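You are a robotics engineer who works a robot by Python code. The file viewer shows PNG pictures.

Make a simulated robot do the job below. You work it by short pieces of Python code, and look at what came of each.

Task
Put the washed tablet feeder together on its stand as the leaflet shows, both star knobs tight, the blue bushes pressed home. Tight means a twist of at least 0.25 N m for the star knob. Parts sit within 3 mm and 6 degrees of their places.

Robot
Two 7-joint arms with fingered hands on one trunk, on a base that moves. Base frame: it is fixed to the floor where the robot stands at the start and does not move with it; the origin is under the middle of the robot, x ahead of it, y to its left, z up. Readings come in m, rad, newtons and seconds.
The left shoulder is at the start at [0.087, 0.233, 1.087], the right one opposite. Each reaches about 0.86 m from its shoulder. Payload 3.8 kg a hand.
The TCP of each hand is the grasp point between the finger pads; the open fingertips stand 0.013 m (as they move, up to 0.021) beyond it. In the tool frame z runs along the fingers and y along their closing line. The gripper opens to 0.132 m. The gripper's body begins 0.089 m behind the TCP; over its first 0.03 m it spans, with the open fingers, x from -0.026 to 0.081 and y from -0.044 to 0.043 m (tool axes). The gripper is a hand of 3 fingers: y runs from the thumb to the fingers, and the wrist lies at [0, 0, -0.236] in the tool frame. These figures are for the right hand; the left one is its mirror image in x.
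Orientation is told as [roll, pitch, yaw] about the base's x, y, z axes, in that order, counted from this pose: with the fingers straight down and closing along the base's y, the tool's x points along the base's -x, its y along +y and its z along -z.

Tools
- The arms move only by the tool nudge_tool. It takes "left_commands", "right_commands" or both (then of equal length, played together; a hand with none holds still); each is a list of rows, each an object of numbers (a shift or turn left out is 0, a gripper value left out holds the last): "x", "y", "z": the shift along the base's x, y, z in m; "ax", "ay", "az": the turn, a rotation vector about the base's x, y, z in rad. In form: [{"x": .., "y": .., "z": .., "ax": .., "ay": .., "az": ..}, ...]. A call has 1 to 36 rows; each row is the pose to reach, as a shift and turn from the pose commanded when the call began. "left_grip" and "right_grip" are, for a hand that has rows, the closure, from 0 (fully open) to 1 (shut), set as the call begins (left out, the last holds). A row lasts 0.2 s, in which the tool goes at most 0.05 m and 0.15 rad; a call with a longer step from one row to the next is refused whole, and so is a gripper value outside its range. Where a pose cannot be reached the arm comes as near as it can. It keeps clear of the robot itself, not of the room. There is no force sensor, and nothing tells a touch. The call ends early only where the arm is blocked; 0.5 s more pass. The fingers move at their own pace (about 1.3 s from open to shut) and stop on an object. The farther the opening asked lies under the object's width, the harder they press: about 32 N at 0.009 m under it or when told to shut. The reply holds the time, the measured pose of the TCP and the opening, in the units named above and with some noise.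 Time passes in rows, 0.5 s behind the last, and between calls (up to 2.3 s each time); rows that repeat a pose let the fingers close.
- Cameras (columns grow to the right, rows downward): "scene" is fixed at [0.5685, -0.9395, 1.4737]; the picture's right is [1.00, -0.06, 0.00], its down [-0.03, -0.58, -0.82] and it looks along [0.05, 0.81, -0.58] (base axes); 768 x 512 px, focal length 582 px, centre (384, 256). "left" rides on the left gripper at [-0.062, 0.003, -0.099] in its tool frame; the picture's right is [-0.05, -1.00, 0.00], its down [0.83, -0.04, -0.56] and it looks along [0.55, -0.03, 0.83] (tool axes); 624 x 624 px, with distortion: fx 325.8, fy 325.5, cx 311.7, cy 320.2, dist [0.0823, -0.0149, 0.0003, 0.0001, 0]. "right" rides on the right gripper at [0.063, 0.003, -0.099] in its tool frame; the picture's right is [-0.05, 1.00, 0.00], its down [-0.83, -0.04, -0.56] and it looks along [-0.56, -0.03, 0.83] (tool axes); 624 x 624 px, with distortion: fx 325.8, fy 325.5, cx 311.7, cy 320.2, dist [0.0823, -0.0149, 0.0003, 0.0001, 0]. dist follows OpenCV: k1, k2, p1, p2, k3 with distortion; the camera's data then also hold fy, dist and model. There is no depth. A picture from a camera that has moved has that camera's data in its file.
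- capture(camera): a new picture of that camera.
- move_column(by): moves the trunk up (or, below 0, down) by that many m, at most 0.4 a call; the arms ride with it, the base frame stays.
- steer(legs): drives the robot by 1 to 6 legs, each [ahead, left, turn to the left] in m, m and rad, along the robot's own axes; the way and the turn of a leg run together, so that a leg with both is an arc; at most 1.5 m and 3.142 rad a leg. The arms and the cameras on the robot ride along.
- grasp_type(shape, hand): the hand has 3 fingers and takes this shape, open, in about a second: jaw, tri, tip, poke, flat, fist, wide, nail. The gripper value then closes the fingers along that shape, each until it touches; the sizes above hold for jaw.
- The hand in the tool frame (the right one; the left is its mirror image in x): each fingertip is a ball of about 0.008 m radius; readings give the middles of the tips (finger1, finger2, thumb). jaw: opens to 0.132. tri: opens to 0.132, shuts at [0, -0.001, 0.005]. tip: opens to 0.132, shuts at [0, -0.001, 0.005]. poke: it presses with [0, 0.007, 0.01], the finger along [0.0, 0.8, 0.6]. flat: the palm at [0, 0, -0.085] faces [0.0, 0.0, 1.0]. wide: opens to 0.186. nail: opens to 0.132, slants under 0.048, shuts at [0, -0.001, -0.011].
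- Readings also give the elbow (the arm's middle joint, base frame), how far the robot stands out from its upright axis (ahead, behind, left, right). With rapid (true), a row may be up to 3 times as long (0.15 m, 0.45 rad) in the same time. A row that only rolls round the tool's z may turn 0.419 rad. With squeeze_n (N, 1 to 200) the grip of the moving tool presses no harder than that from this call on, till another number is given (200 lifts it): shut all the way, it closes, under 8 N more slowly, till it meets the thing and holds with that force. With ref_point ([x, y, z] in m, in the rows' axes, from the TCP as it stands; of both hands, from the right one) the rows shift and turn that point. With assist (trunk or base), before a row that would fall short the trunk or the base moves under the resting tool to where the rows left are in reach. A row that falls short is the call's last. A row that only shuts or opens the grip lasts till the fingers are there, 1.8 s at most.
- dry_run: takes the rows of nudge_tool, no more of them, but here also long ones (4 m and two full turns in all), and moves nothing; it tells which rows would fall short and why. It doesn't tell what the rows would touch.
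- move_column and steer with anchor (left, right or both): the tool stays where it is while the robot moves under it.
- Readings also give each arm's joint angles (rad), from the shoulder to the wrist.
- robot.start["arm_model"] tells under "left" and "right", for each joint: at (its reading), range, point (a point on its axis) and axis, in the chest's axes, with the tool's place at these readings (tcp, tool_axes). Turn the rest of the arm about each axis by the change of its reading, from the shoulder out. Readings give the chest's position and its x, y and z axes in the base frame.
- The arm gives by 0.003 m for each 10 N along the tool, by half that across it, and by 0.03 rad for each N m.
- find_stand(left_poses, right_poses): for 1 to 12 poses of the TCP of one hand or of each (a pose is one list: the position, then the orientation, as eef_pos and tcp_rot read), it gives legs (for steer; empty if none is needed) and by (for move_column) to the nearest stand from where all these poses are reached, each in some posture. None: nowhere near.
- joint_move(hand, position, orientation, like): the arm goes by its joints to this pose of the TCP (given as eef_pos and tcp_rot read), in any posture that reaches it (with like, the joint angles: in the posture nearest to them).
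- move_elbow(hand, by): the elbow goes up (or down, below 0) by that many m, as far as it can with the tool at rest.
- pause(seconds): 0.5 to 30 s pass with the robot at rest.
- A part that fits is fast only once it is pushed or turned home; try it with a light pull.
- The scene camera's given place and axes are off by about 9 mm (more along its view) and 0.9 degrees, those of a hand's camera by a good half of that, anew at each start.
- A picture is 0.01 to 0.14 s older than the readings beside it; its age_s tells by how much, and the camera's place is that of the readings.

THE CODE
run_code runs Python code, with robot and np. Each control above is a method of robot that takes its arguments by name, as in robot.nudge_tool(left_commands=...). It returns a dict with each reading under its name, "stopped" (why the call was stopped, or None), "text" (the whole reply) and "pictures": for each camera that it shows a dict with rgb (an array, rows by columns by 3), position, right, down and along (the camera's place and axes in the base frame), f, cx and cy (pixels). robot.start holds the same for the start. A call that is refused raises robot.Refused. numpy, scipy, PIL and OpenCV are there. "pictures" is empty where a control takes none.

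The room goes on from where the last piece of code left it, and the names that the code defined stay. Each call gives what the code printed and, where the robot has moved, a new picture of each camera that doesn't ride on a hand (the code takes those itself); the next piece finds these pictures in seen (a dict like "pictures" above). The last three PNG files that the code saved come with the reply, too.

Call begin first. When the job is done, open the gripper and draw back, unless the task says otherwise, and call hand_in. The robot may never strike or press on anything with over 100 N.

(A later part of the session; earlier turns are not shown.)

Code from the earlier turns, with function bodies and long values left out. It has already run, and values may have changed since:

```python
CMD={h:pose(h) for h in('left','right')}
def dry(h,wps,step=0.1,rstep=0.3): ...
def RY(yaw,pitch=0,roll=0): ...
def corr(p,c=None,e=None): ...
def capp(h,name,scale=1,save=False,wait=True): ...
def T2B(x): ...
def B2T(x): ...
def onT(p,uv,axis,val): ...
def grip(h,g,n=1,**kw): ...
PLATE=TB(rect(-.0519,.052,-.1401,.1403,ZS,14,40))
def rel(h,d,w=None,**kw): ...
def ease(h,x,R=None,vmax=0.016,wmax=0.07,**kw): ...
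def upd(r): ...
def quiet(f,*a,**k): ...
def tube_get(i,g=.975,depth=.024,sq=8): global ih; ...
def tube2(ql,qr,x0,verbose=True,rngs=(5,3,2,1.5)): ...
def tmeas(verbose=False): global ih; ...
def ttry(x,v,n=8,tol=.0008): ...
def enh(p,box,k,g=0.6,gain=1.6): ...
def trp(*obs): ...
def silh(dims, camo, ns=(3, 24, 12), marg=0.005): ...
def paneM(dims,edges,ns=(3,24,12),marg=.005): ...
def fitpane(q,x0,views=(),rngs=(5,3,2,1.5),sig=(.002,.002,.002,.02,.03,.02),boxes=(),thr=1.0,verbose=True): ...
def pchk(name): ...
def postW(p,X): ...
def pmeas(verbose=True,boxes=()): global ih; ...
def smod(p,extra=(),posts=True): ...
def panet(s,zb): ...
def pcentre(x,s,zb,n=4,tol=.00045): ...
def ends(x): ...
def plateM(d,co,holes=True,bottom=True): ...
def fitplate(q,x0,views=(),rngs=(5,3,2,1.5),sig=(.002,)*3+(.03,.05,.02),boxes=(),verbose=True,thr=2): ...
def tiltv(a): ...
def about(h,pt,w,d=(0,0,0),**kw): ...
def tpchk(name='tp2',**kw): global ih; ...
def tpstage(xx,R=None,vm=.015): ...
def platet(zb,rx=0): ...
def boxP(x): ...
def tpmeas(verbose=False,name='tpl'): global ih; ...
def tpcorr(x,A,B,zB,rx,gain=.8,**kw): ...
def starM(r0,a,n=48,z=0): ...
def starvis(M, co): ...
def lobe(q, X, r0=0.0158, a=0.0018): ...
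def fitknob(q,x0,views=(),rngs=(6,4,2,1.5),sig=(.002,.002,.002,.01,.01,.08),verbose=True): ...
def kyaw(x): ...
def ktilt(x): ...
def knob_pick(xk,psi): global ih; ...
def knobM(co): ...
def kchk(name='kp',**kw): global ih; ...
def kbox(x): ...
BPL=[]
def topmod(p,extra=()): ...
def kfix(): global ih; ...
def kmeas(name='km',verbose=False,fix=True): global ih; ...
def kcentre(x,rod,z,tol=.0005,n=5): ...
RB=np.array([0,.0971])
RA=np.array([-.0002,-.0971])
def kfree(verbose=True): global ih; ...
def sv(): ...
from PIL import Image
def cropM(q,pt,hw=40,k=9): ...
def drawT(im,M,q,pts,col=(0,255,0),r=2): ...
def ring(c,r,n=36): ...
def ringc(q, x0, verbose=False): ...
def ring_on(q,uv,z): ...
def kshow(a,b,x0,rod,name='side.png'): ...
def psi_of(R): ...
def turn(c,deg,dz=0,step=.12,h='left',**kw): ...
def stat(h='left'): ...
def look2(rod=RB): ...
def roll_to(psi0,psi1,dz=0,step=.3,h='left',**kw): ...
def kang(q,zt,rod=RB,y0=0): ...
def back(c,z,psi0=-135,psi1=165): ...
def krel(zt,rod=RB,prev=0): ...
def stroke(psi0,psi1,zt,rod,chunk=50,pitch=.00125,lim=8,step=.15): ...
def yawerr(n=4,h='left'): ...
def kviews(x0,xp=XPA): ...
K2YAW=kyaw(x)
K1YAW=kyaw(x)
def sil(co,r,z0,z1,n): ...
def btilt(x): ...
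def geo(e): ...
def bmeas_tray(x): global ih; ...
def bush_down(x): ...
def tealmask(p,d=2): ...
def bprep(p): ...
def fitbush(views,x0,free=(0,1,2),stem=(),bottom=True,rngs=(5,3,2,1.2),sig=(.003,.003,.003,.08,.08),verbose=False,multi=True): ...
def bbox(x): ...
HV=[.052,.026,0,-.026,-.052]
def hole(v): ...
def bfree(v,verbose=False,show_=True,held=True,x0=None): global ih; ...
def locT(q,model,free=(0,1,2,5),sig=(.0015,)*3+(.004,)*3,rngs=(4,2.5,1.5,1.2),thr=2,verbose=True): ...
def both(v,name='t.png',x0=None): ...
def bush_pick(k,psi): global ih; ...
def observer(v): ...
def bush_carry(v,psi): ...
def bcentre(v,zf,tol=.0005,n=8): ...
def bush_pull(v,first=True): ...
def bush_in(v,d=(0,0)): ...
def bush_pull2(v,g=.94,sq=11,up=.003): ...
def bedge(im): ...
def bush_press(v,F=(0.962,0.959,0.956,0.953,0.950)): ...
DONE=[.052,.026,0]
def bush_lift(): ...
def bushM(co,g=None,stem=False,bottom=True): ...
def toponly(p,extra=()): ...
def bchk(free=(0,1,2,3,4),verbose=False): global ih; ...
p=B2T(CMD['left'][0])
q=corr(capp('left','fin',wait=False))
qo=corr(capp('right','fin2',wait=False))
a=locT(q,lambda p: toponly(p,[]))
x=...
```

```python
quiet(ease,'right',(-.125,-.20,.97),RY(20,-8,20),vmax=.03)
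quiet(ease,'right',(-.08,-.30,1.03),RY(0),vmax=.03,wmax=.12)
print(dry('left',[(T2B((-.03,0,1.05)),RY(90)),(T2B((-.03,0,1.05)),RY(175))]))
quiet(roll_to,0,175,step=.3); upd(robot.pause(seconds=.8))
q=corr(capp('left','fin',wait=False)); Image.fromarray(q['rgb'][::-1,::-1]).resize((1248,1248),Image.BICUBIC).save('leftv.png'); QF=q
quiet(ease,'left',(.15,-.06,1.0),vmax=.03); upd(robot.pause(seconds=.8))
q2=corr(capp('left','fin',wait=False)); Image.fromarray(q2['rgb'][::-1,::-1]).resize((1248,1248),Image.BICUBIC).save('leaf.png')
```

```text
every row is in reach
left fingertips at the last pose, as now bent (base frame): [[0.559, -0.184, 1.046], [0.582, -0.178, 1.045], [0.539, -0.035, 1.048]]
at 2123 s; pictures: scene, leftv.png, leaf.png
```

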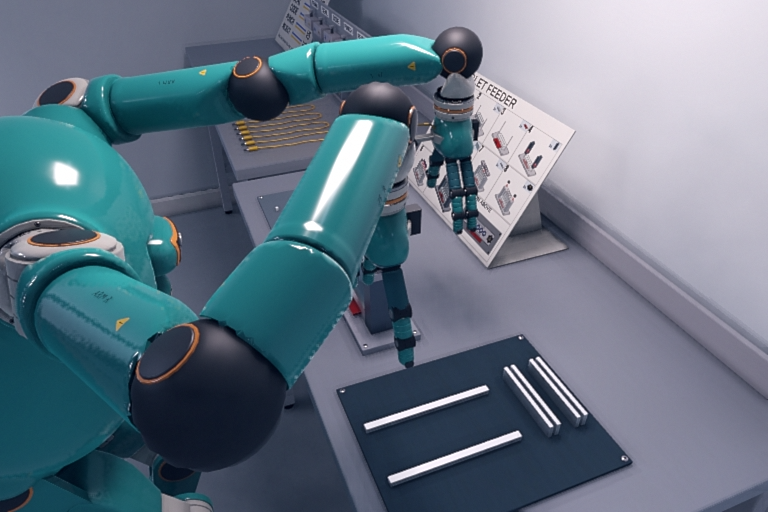

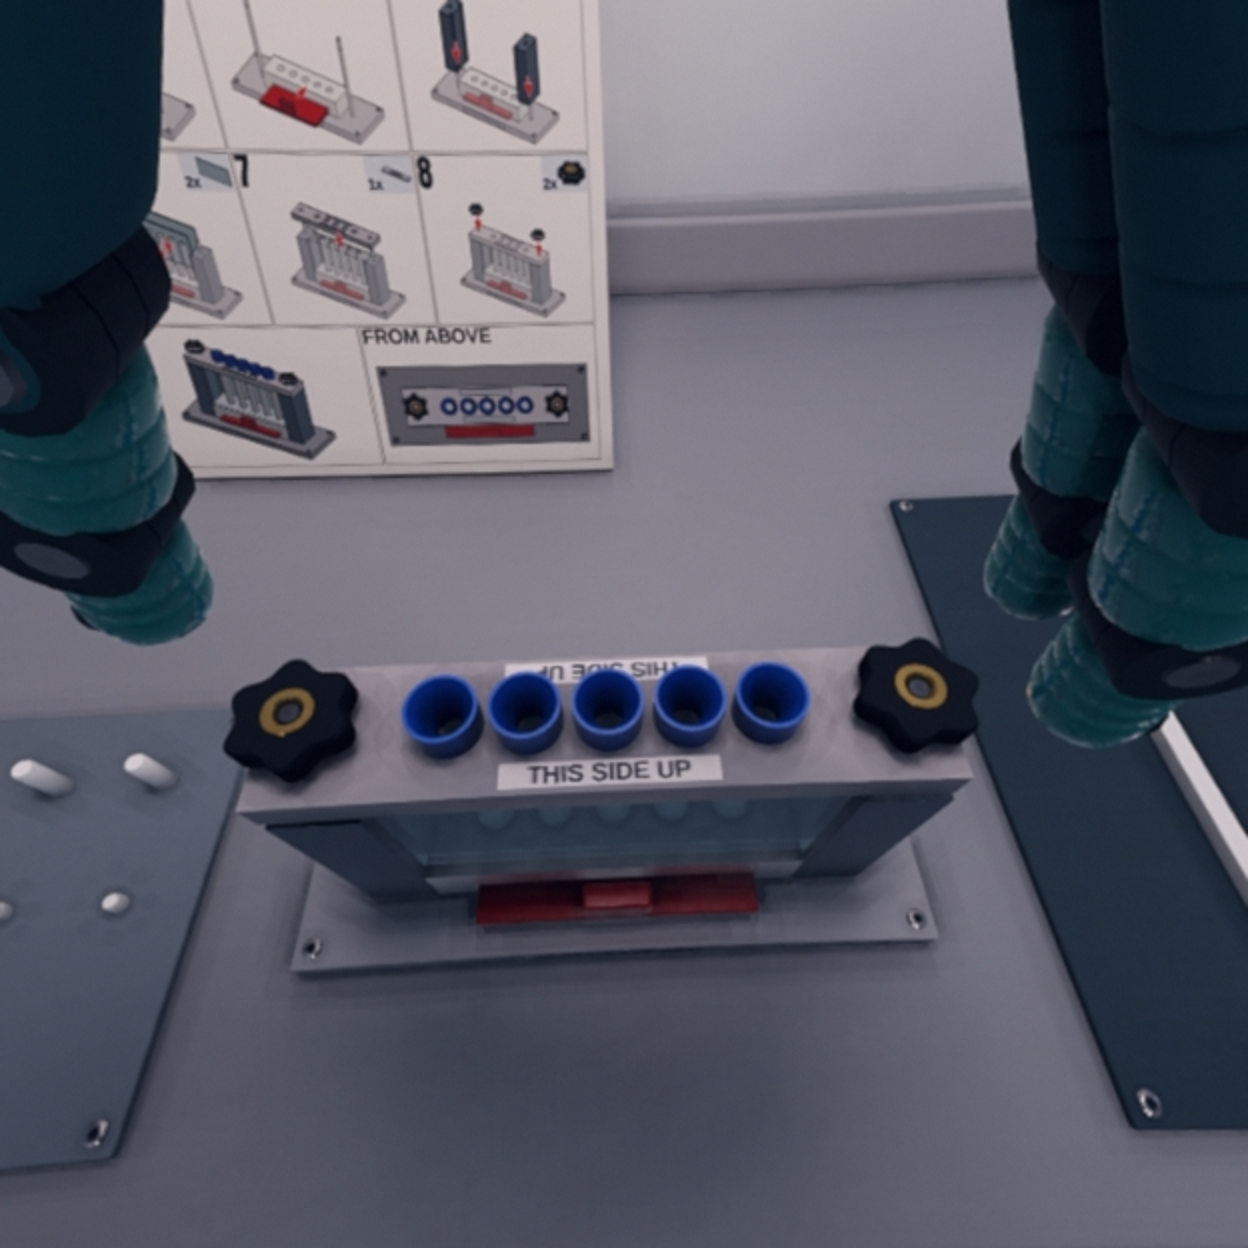

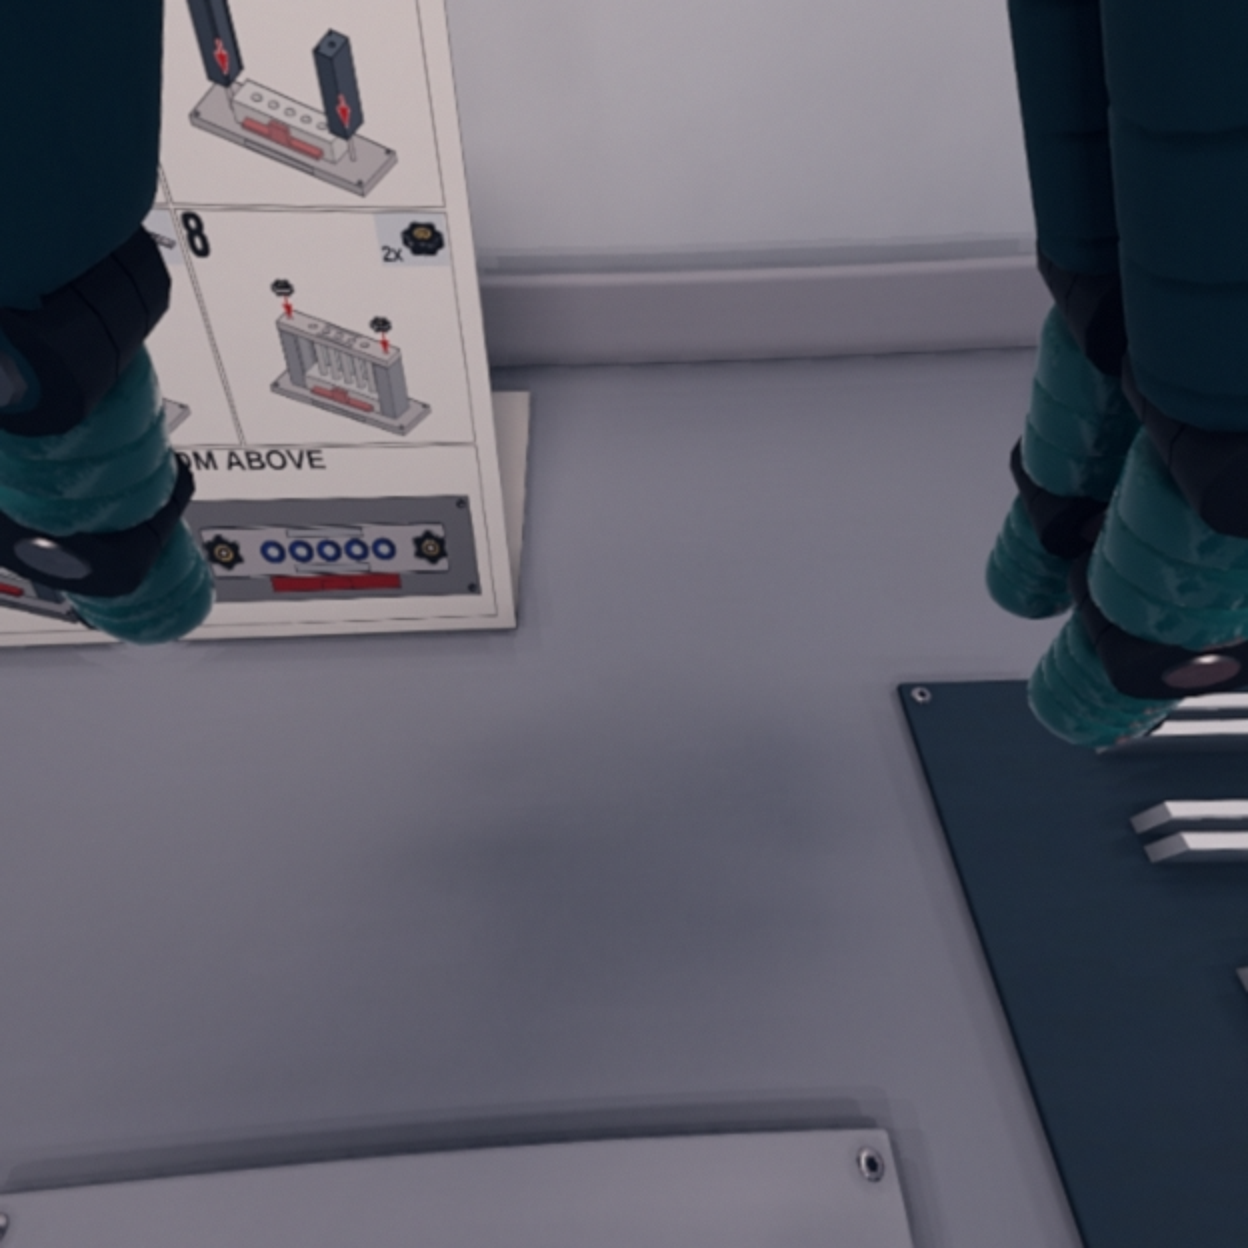

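```python
def unflip(p): return np.array([623.5-(p[0]+.5)/2, 623.5-(p[1]+.5)/2])
a=locT(QF,lambda p: toponly(p,[]))
PM=np.array([B2T(p) for p in PLATE[:,:3]]); print('stand',np.round(PM.min(0)*1000,1),np.round(PM.max(0)*1000,1))
for n,pp in dict(slideFL=(476,923),slideFR=(760,910),standFL=(292,966),standFR=(936,936)).items():
    print(n,[np.round(onT(a,unflip(pp),2,z)*1000,1).tolist() for z in ((PM[:,2].max()+.002,PM[:,2].max()+.005) if 'slide' in n else (PM[:,2].max(),))])
im=np.array(Image.open('leftv.png')); c=im[340:470,355:615]; Image.fromarray(c).resize((1560,780),Image.BICUBIC).save('l1.png')
c=im[800:1000,440:800]; Image.fromarray(np.clip((c/255.)**.6*300,0,255).astype(np.uint8)).resize((1440,800),Image.BICUBIC).save('l2.png')
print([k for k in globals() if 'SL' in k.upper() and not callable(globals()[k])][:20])
```

```text
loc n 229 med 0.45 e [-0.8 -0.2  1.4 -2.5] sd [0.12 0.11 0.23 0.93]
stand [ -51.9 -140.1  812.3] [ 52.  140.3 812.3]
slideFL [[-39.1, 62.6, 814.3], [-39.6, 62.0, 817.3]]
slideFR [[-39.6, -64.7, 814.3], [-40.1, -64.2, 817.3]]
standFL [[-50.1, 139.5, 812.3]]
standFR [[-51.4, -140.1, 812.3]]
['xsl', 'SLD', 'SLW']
at 2123 s; pictures: l1.png, l2.png
```

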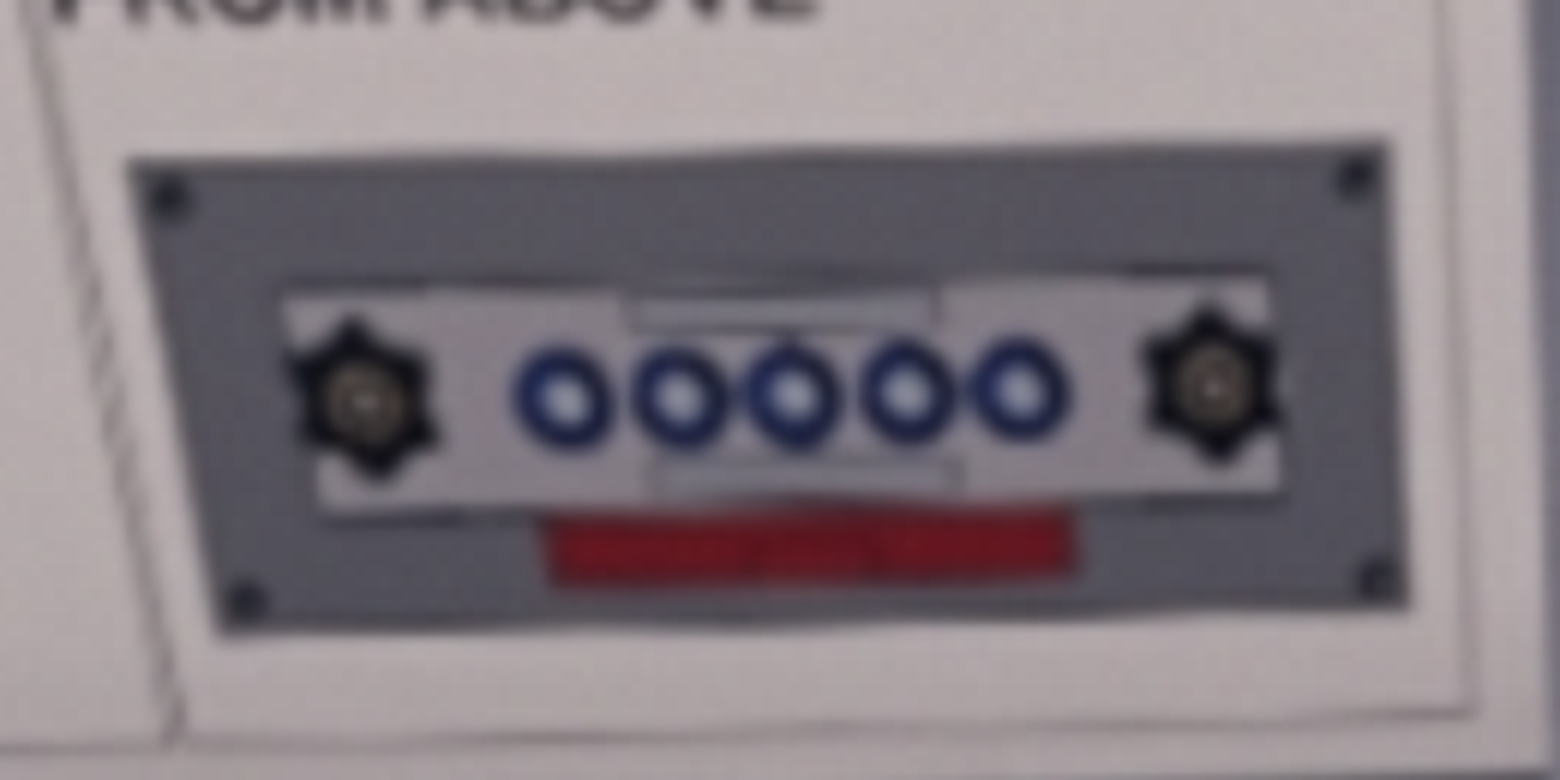

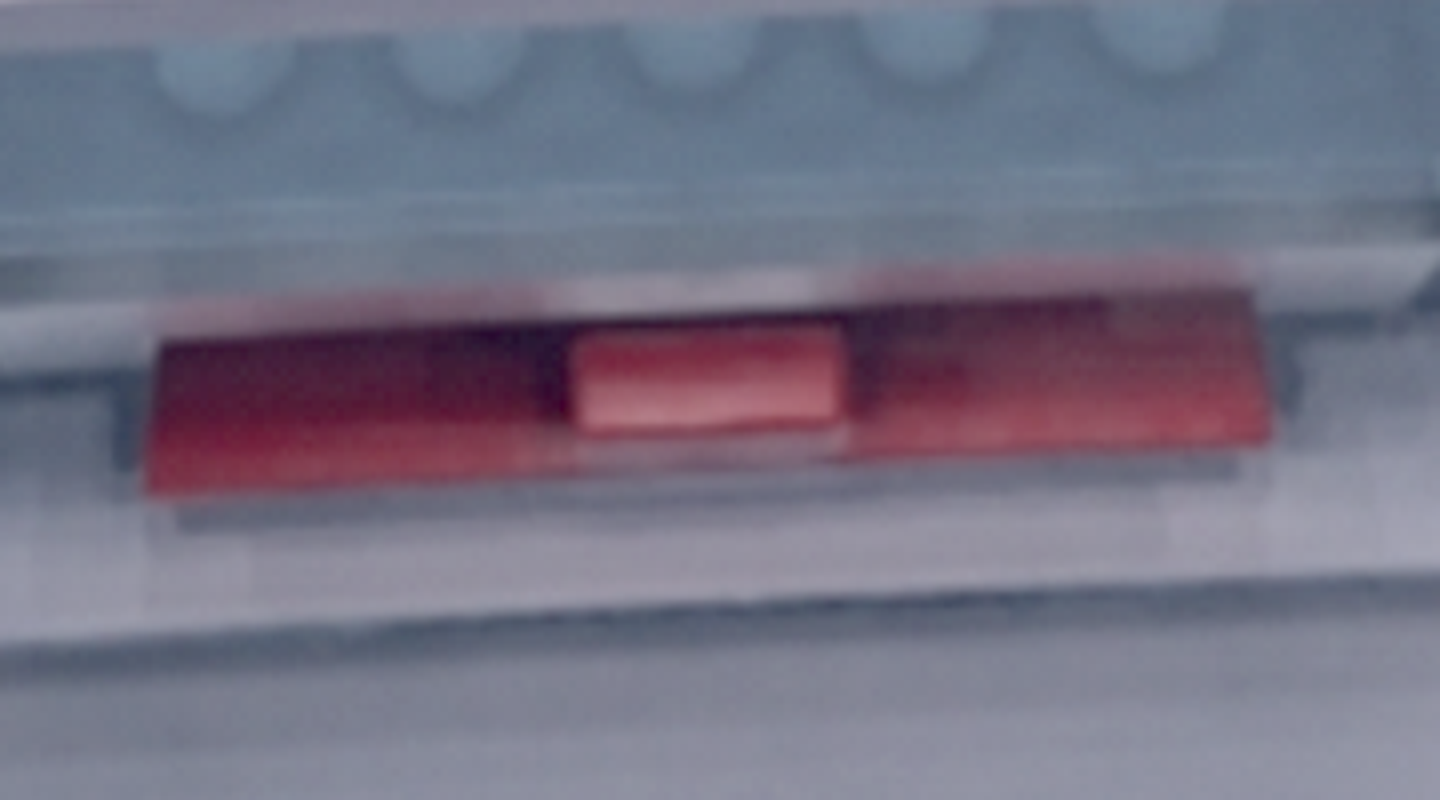

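```python
quiet(ease,'left',(.10,-.02,1.07),vmax=.03)
quiet(ease,'left',(-.09,.27,1.08),RY(90),vmax=.035,wmax=.14)
quiet(ease,'right',(-.12,-.36,1.08),RY(0),vmax=.03)
upd(robot.pause(seconds=2)); stat('left'); stat('right')
q=corr(capp('left','fin',wait=False)); Image.fromarray(q['rgb']).resize((1000,1000),Image.BICUBIC).save('leftv.png')
```

```text
cmd [ -90.  270. 1080.] psi -270.0 err [-16.    4.4   5.1] [ 2. -1.  2.] gap 0.1319 roll [4.189, -1.92]
cmd [-120. -360. 1080.] psi 0.0 err [ 0.2 -2.1 -1.7] [-4.  2.  3.] gap 0.1321 roll [3.84, -2.094]
at 2131 s; pictures: scene, leftv.png
```

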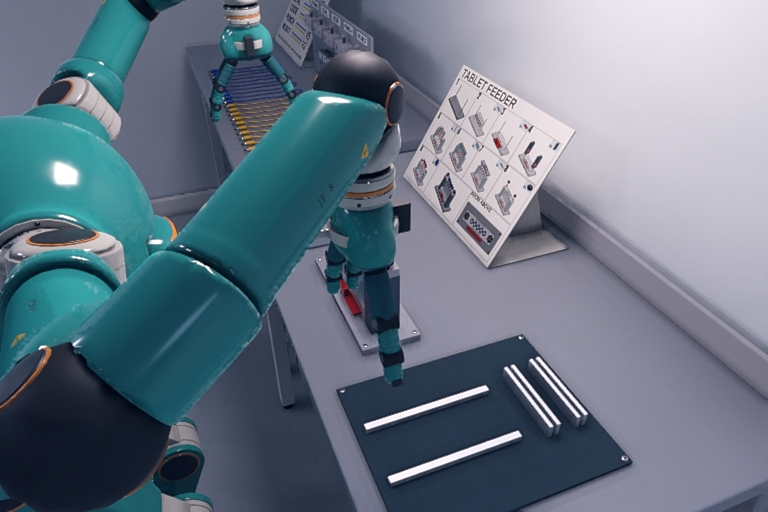

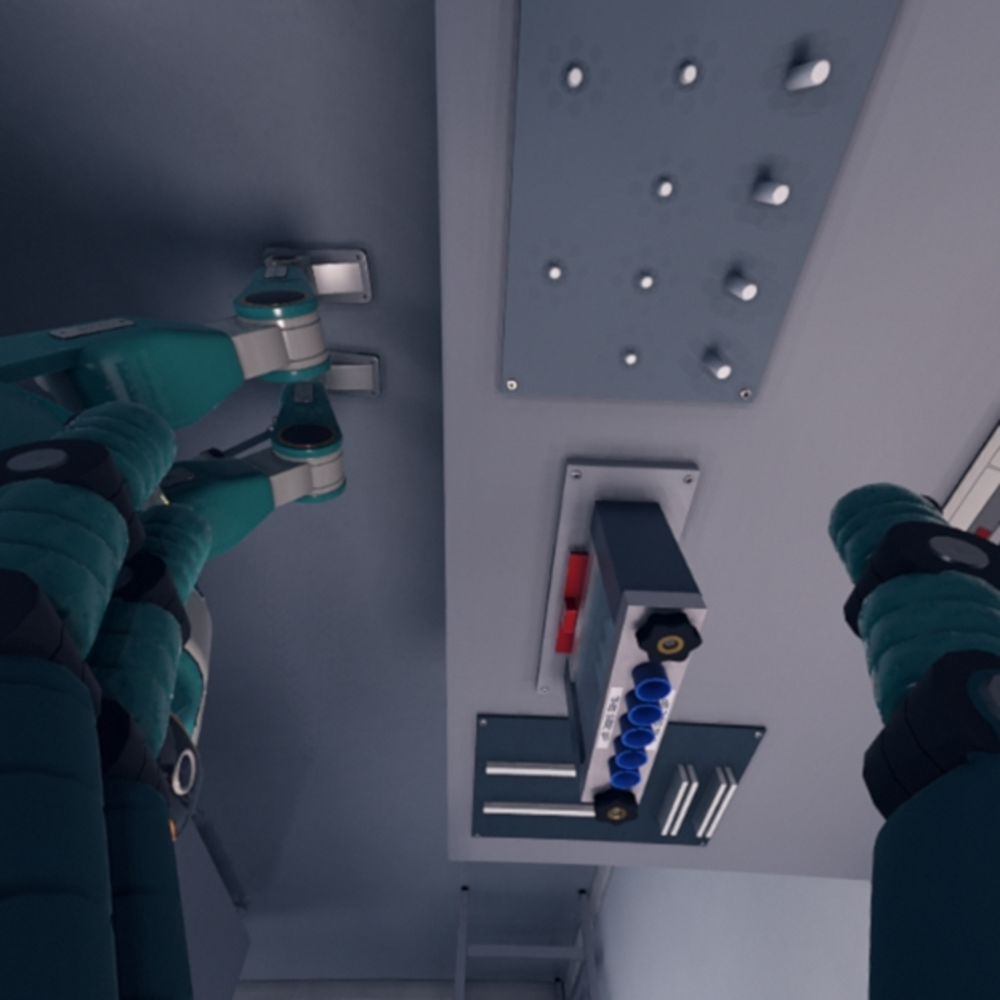

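Request:
hand_in()

```text
Handed in.
```

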